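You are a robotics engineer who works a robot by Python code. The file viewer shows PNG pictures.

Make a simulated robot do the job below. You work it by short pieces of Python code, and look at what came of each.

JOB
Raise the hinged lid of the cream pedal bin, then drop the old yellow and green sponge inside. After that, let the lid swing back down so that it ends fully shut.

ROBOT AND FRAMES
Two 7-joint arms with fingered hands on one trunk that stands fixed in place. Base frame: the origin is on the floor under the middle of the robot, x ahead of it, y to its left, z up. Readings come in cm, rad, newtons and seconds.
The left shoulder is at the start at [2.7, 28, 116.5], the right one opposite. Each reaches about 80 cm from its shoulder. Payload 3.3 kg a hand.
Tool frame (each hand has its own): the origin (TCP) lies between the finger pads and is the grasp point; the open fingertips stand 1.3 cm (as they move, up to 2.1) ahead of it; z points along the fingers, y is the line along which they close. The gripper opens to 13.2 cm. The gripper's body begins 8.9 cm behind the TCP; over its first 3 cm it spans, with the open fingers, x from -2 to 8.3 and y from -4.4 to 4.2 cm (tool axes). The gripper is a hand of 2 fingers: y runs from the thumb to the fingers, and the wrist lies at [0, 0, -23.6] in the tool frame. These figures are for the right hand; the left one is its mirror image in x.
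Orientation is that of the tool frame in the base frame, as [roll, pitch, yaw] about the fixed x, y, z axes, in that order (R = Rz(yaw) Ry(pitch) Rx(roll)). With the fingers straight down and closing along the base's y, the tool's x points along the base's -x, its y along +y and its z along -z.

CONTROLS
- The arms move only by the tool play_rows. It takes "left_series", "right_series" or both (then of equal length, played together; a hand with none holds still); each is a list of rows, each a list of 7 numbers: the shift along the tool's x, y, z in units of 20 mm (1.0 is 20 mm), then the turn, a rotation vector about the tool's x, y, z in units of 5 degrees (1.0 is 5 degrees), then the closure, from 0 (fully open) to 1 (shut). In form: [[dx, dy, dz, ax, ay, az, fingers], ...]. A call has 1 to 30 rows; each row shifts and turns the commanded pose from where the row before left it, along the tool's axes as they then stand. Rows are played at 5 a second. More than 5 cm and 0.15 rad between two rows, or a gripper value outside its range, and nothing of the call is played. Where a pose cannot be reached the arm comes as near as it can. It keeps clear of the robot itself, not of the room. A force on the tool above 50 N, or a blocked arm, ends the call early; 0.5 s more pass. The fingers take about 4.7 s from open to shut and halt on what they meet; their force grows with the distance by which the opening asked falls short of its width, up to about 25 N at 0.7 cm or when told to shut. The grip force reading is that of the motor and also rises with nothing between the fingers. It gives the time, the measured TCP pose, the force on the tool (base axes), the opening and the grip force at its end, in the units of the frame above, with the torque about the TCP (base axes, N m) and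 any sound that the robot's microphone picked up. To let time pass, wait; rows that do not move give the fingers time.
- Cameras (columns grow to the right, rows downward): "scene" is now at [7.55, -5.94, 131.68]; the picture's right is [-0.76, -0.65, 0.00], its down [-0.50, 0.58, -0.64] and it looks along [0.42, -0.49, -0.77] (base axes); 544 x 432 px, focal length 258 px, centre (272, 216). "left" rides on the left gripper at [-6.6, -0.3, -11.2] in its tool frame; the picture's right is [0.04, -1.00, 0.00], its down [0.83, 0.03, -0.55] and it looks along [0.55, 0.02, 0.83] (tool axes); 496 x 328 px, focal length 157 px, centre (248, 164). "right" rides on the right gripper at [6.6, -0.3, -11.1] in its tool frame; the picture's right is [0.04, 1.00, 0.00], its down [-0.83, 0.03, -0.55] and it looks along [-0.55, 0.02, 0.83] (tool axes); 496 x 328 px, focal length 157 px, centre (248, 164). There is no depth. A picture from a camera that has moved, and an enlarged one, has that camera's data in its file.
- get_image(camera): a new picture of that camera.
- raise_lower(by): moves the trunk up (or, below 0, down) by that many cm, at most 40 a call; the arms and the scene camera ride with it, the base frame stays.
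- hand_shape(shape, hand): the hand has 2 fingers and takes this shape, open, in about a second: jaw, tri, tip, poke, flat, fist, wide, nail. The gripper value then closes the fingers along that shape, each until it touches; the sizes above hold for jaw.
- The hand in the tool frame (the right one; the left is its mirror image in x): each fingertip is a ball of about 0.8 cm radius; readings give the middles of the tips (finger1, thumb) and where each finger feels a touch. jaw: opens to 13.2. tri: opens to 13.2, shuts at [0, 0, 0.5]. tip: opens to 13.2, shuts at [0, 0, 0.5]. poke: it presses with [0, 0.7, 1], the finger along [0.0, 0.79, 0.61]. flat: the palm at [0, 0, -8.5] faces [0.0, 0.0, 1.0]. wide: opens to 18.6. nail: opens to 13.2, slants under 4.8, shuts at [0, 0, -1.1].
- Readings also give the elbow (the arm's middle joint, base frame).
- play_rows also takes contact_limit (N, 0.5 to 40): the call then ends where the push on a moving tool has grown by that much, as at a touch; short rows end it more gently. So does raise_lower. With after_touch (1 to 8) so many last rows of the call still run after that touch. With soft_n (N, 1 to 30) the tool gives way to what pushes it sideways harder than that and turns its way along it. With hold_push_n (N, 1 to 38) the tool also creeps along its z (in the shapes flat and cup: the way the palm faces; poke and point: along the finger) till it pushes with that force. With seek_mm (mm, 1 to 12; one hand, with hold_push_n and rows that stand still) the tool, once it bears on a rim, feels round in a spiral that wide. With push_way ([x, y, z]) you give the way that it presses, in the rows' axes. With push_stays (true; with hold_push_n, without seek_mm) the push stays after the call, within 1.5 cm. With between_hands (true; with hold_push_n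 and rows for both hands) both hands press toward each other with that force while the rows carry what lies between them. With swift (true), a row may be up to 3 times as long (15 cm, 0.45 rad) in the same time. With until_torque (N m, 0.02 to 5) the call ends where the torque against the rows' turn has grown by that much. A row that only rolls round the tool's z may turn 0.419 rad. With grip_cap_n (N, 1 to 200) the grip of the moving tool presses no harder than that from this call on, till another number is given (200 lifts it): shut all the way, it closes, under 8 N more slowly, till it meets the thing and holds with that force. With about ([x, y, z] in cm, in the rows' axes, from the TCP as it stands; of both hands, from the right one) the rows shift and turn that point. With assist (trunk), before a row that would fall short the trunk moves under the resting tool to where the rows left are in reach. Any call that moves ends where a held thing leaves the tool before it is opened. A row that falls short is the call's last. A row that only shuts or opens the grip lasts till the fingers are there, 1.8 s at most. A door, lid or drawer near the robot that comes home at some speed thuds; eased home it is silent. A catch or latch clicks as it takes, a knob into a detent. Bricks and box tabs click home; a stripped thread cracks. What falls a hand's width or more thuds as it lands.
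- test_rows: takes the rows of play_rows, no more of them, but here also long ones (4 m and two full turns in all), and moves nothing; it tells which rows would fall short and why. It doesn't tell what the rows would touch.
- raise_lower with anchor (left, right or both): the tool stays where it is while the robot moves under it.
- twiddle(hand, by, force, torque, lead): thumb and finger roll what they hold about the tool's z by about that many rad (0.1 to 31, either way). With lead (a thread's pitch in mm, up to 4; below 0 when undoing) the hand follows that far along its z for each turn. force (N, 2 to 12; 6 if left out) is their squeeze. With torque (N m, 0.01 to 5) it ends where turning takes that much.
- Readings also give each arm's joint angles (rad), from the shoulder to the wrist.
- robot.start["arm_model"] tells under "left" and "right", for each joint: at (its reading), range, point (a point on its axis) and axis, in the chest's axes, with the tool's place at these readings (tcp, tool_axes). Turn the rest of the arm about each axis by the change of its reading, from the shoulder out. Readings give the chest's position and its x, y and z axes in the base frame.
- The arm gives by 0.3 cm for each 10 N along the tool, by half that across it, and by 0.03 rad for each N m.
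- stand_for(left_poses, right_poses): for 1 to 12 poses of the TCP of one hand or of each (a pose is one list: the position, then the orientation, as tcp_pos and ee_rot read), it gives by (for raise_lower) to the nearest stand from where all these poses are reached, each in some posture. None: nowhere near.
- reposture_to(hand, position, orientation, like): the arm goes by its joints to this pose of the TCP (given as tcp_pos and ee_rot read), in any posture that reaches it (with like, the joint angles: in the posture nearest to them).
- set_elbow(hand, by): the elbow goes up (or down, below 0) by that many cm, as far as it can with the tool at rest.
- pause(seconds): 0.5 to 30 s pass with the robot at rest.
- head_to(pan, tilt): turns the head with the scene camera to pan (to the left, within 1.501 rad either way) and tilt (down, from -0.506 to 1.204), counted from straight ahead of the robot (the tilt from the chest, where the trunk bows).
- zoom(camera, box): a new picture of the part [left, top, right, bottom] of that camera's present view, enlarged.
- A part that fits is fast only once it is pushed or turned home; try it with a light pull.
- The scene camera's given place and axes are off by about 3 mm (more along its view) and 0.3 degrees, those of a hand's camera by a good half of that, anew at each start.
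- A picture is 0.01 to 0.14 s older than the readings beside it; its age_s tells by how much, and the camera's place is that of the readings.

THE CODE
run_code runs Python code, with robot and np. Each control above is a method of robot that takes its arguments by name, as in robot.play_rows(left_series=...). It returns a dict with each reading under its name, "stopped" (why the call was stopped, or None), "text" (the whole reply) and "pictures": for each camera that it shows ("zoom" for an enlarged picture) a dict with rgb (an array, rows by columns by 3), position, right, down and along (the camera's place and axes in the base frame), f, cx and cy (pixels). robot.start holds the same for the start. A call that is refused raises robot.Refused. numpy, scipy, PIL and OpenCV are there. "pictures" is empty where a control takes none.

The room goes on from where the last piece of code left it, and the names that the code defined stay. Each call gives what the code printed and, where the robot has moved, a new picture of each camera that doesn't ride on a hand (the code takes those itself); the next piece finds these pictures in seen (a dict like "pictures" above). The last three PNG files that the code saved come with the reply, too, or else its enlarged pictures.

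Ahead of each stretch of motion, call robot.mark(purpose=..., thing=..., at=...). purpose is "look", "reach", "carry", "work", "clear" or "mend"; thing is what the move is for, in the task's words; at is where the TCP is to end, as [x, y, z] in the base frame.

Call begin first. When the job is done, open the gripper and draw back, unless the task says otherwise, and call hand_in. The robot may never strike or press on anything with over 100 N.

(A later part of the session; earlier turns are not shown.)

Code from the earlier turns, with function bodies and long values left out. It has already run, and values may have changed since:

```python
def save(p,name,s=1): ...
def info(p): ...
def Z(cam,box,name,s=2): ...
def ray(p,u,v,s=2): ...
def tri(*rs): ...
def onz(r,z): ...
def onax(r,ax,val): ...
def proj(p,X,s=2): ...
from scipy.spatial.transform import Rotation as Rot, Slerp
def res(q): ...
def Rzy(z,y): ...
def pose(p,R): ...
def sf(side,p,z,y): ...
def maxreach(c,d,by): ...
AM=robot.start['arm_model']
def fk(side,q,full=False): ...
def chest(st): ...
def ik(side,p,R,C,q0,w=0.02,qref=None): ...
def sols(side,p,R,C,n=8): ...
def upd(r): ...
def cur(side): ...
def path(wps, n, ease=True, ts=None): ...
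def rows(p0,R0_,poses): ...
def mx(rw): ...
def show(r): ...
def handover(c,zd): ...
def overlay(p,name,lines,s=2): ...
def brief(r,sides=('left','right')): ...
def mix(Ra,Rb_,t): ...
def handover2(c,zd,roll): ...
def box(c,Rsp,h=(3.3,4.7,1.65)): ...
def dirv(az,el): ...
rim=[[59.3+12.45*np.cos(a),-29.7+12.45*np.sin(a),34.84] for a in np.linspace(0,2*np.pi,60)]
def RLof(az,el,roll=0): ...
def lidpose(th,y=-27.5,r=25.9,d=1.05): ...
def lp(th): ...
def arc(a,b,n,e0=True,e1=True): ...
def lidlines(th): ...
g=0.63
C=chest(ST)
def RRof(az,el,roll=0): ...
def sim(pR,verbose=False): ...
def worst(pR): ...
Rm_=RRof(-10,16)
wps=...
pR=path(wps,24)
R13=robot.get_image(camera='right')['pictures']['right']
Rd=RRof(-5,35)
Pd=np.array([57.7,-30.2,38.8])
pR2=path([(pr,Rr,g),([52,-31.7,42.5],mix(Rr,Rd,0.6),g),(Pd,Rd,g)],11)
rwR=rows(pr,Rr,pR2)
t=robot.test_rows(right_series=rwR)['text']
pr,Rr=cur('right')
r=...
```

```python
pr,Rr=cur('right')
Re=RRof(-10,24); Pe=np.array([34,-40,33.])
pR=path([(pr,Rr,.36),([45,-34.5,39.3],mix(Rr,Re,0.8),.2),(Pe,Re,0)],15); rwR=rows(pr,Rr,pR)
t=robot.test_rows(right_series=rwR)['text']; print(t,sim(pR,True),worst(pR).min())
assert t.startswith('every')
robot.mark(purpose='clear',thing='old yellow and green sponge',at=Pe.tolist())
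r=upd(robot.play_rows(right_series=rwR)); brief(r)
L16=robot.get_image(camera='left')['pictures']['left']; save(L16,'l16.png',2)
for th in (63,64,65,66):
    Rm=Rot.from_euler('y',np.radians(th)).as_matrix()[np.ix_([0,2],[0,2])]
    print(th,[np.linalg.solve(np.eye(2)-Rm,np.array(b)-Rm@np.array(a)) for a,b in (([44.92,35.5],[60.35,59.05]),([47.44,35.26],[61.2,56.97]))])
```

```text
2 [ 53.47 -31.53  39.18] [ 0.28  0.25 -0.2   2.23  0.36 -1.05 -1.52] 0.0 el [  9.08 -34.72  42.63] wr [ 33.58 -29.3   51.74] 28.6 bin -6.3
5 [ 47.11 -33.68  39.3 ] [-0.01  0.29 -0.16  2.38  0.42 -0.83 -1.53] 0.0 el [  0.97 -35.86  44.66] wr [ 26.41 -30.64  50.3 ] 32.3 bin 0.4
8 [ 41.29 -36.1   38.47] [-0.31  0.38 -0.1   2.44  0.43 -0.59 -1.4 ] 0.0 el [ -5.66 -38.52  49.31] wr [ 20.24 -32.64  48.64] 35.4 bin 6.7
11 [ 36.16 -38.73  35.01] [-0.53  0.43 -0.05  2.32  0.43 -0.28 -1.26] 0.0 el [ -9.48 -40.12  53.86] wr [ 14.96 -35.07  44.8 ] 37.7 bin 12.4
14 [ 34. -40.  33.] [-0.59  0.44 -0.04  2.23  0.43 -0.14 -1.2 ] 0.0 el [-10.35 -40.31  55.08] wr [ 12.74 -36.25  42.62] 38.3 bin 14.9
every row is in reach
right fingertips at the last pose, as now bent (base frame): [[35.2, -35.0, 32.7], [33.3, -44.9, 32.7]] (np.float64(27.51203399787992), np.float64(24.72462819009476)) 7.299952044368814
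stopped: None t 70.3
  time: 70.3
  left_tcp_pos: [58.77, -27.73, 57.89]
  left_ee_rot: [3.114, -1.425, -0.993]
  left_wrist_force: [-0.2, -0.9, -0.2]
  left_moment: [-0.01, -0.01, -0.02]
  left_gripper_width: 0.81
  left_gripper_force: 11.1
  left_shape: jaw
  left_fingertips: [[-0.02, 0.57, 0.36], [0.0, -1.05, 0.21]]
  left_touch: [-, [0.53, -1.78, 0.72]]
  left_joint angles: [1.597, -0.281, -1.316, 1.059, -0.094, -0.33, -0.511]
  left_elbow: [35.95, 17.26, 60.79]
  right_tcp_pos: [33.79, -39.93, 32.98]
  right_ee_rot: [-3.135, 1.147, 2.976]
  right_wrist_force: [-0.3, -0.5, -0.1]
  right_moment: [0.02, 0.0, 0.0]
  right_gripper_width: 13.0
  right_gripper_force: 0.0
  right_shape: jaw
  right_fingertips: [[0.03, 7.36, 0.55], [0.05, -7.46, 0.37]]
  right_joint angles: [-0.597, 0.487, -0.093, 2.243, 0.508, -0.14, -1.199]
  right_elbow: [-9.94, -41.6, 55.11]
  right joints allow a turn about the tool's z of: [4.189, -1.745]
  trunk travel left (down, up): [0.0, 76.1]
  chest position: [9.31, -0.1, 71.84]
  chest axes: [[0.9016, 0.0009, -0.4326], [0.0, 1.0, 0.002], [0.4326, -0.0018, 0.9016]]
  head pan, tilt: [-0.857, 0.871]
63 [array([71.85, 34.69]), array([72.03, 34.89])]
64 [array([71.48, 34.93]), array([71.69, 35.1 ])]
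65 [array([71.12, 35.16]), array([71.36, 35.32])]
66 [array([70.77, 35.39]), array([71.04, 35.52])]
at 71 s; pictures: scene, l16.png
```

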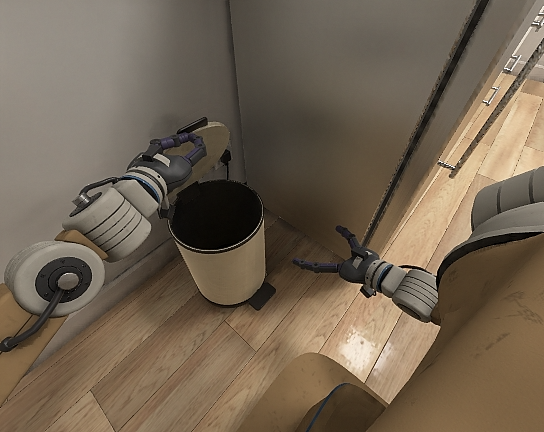

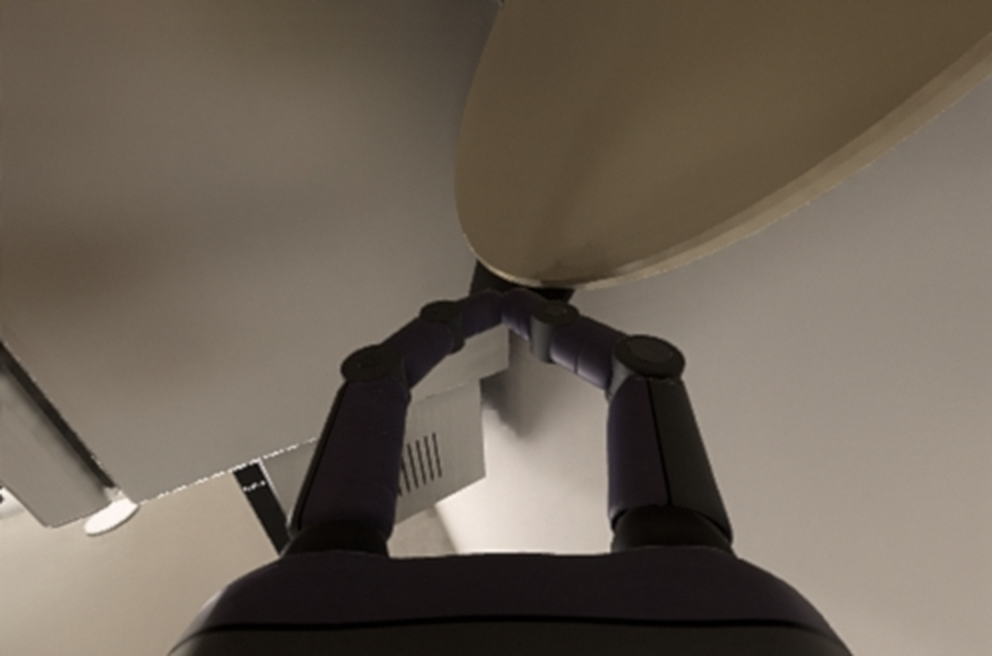

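```python
pl,Rl=cur('left')
def lp(th): return lidpose(th,y=np.interp(th,[0,15],[-27.25,-27.7]),r=np.interp(th,[0,5,20,50,64],[26.15,26.15,25.65,25.45,25.6]),d=1.1)
ps=arc(64,-2.2,28); rwL=rows(pl,Rl,ps)
t=robot.test_rows(left_series=rwL)['text']; print(t,mx(rwL))
assert t.startswith('every')
robot.mark(purpose='work',thing='hinged lid of the cream pedal bin',at=ps[-1][0].tolist())
r=upd(robot.play_rows(left_series=rwL)); brief(r,['left'])
L17=Z('left',[188,110,308,200],'l17.png')
S17=Z('scene',[155,165,285,265],'s17.png')
R17=robot.get_image(camera='right')['pictures']['right']; save(R17,'r17.png',2)
```

```text
every row is in reach
left fingertips at the last pose, as now bent (base frame): [[44.8, -27.6, 33.3], [45.9, -27.2, 33.3]] (np.float64(1.4267986997520479), np.float64(0.020572446959476326))
stopped: None t 76.7
  time: 76.7
  left_tcp_pos: [44.86, -27.12, 33.41]
  left_ee_rot: [-3.136, -1.189, -1.255]
  left_wrist_force: [0.0, -0.3, 0.7]
  left_moment: [0.01, 0.01, -0.01]
  left_gripper_width: 0.73
  left_gripper_force: 3.4
  left_shape: jaw
  left_fingertips: [[0.01, 0.31, 0.18], [-0.03, -0.81, 0.23]]
  left_joint angles: [1.241, -0.253, -1.635, 0.967, -0.009, -0.136, -0.686]
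  left_elbow: [30.18, 18.1, 51.84]
  left joints allow a turn about the tool's z of: [0.698, -0.524]
  trunk travel left (down, up): [0.0, 76.1]
  chest position: [9.28, -0.09, 71.85]
  chest axes: [[0.9018, 0.0008, -0.4321], [0.0, 1.0, 0.002], [0.4321, -0.0018, 0.9018]]
  head pan, tilt: [-0.857, 0.871]
  heard: thud
l17.png {'position': [41.07, -14.78, 31.54], 'right': [0.9527, 0.3011, 0.0398], 'down': [-0.0988, 0.1832, 0.9781], 'along': [0.2871, -0.9359, 0.2044], 'f': 572.8, 'cx': 248.0, 'cy': 196.8, 'age_s': 0.048, 'rgb': (328, 496, 3)}
s17.png {'position': [19.76, -5.99, 85.49], 'right': [-0.7564, -0.6541, 0.0015], 'down': [-0.5026, 0.5797, -0.6413], 'along': [0.4187, -0.4858, -0.7673], 'f': 1080.7, 'cx': 489.6, 'cy': 220.2, 'age_s': 0.023, 'rgb': (432, 544, 3)}
at 79 s; pictures: scene, l17.png, s17.png, r17.png
```

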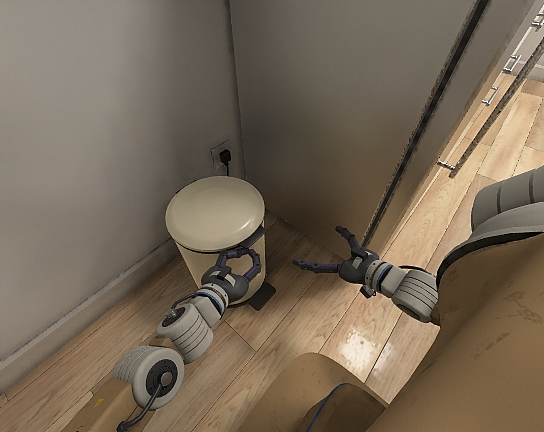

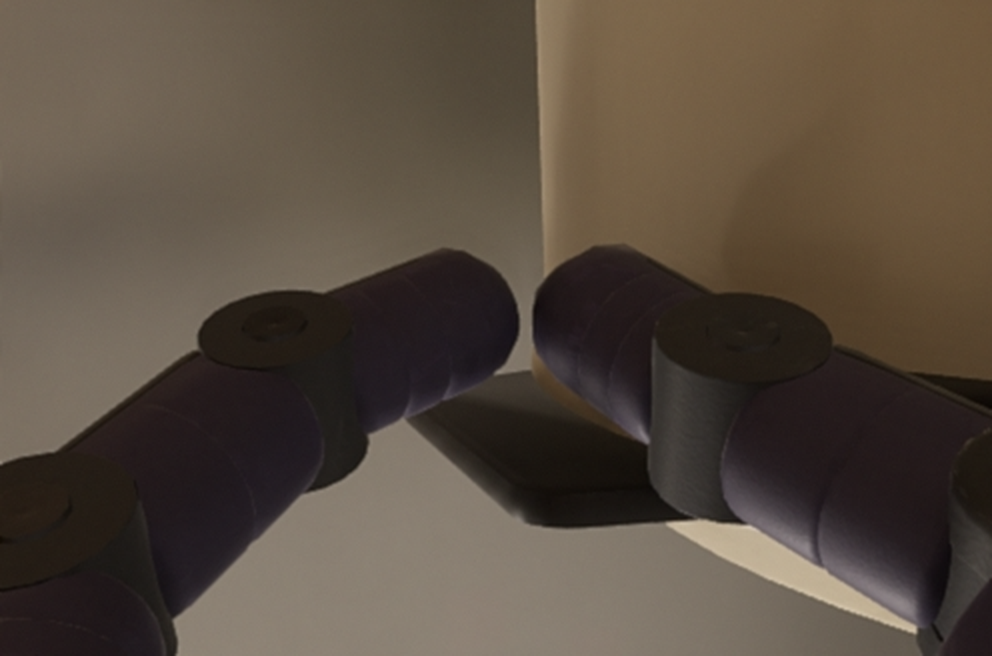

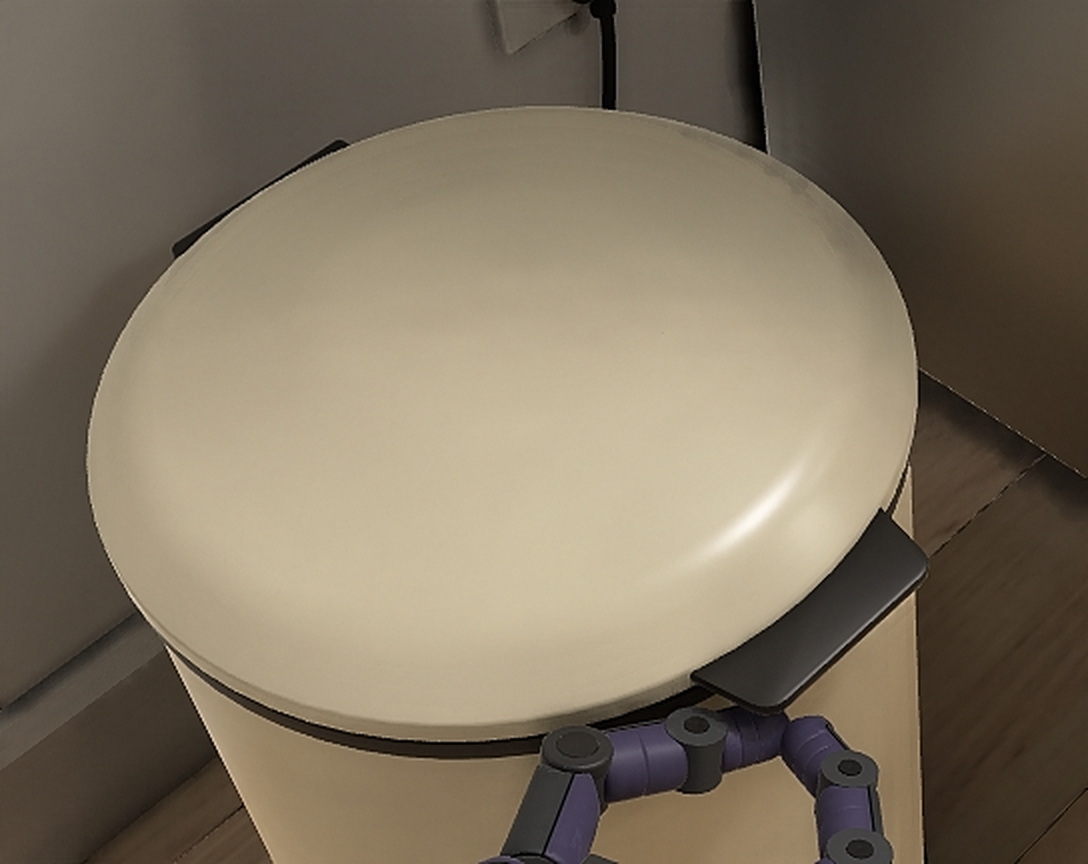

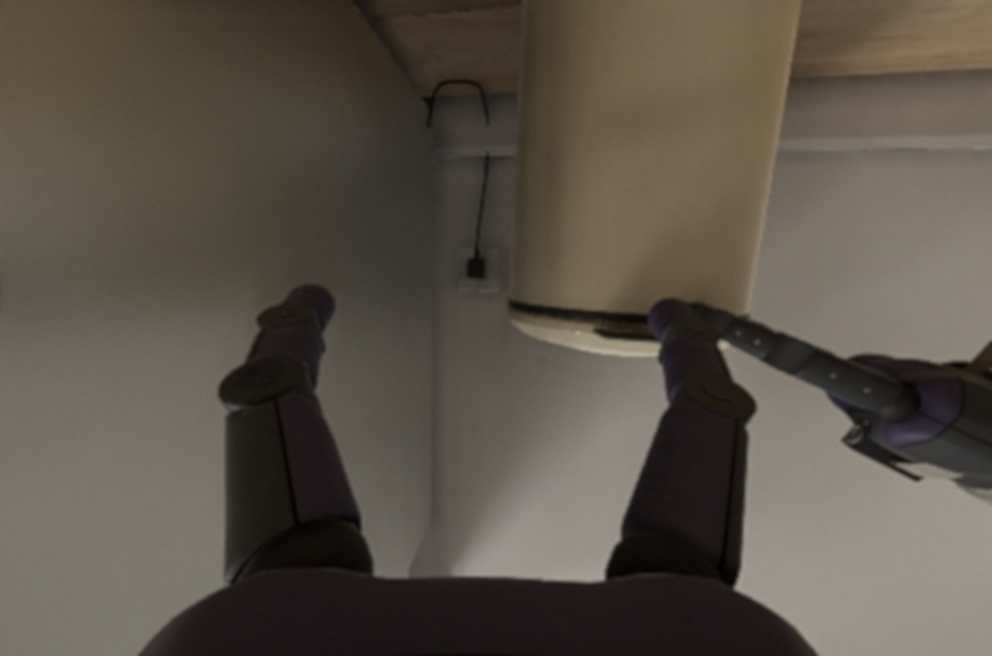

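```python
pl,Rl=cur('left'); Pe=np.array([38,-8,39.])
ps=path([(pl,Rl,1),(pl+[-2,4.5,0.2],Rl,0.92),(Pe,Rl,0)],20); rwL=rows(pl,Rl,ps)+[[0,0,0,0,0,0,0]]
t=robot.test_rows(left_series=rwL)['text']; print(t,mx(rwL))
assert t.startswith('every')
robot.mark(purpose='clear',thing='hinged lid of the cream pedal bin',at=Pe.tolist())
r=upd(robot.play_rows(left_series=rwL)); brief(r)
L18=Z('left',[235,80,375,160],'l18.png')
S18=Z('scene',[135,150,335,330],'s18.png'); overlay(S18,'s18.png',lidlines(0))
```

```text
every row is in reach
left fingertips at the last pose, as now bent (base frame): [[38.0, -8.4, 38.9], [39.0, -8.1, 38.9]] (np.float64(1.3603547618680967), np.float64(1.9774269780230707e-16))
stopped: None t 86.3
  time: 86.3
  left_tcp_pos: [38.16, -8.02, 38.98]
  left_ee_rot: [-3.139, -1.184, -1.257]
  left_wrist_force: [0.0, 0.4, -0.8]
  left_moment: [0.02, 0.01, -0.02]
  left_gripper_width: 13.21
  left_gripper_force: 0.2
  left_shape: jaw
  left_fingertips: [[0.0, 7.34, 0.56], [-0.05, -7.5, 0.52]]
  left_joint angles: [1.272, 0.496, -1.698, 2.035, 0.052, -0.456, -0.726]
  left_elbow: [30.42, 39.3, 52.33]
  right_tcp_pos: [33.94, -39.84, 32.91]
  right_ee_rot: [-3.133, 1.147, 2.976]
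  right_wrist_force: [-1.5, -1.5, -1.0]
  right_moment: [0.02, 0.01, 0.03]
  right_gripper_width: 13.0
  right_gripper_force: 0.1
  right_shape: jaw
  right_fingertips: [[0.03, 7.36, 0.55], [0.05, -7.46, 0.37]]
  right_joint angles: [-0.593, 0.487, -0.096, 2.238, 0.506, -0.14, -1.199]
  right_elbow: [-10.0, -41.49, 55.63]
  left joints allow a turn about the tool's z of: [2.443, -4.014]
  trunk travel left (down, up): [0.0, 76.1]
  chest position: [9.16, 0.1, 71.85]
  chest axes: [[0.9022, 0.0003, -0.4313], [0.0, 1.0, 0.0008], [0.4313, -0.0007, 0.9022]]
  head pan, tilt: [-0.857, 0.871]
l18.png {'position': [34.29, 4.25, 37.23], 'right': [0.9543, 0.2966, 0.0381], 'down': [-0.0945, 0.1781, 0.9794], 'along': [0.2837, -0.9383, 0.198], 'f': 556.8, 'cx': 46.1, 'cy': 319.9, 'age_s': 0.022, 'rgb': (328, 496, 3)}
s18.png {'position': [19.73, -5.89, 85.55], 'right': [-0.7564, -0.6542, 0.0021], 'down': [-0.5025, 0.579, -0.6421], 'along': [0.4188, -0.4867, -0.7666], 'f': 619.8, 'cx': 360.8, 'cy': 158.4, 'age_s': 0.033, 'rgb': (432, 544, 3)}
at 86 s; pictures: scene, l18.png, s18.png
```

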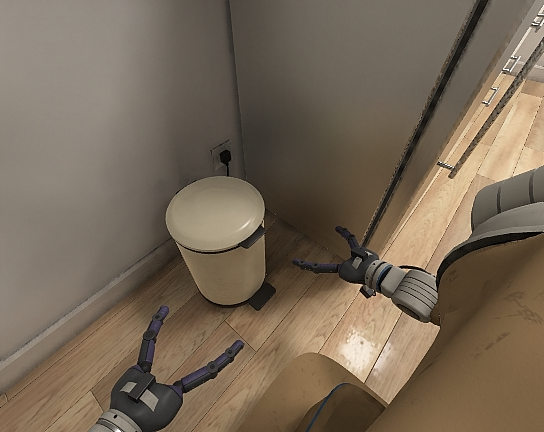

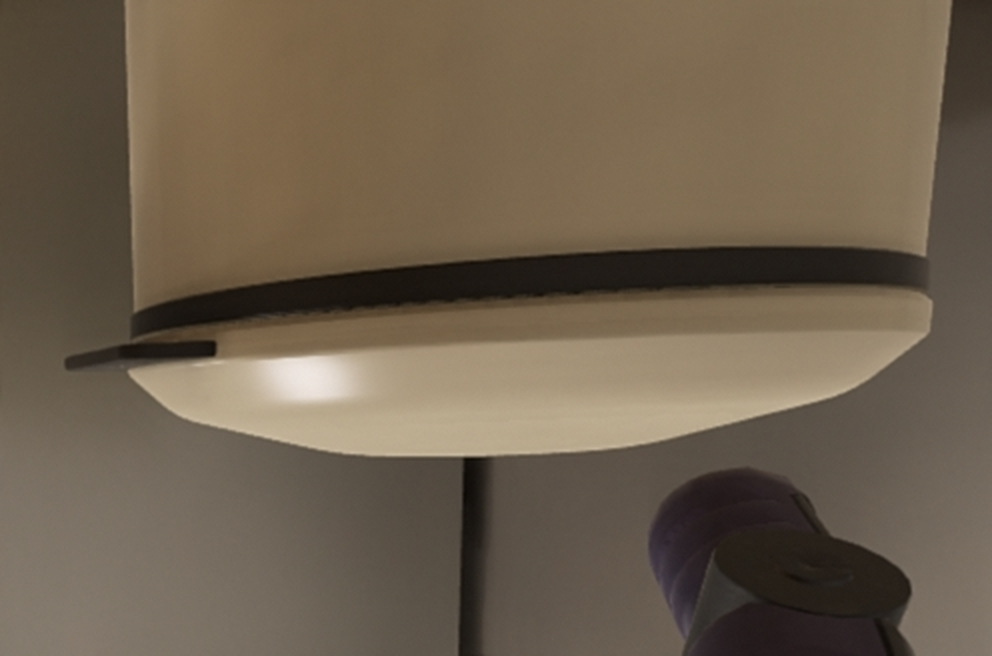

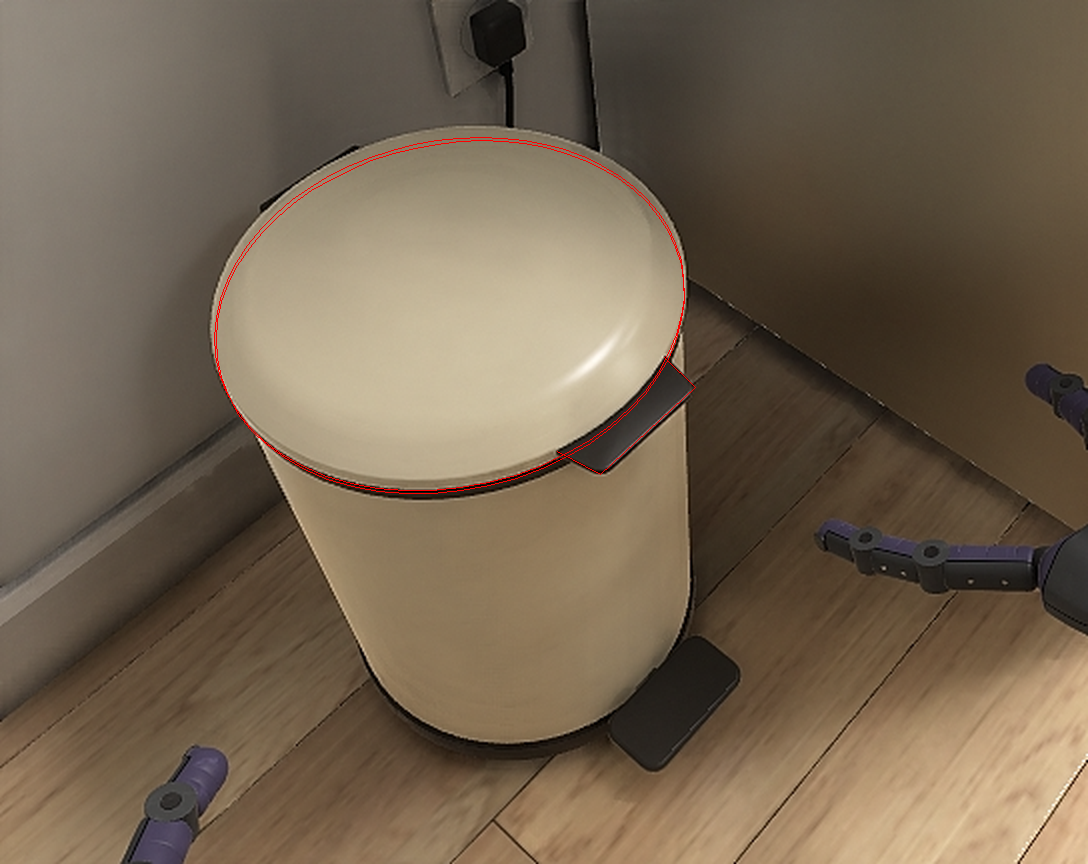

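Request:
hand_in()

```text
Handed in.
```

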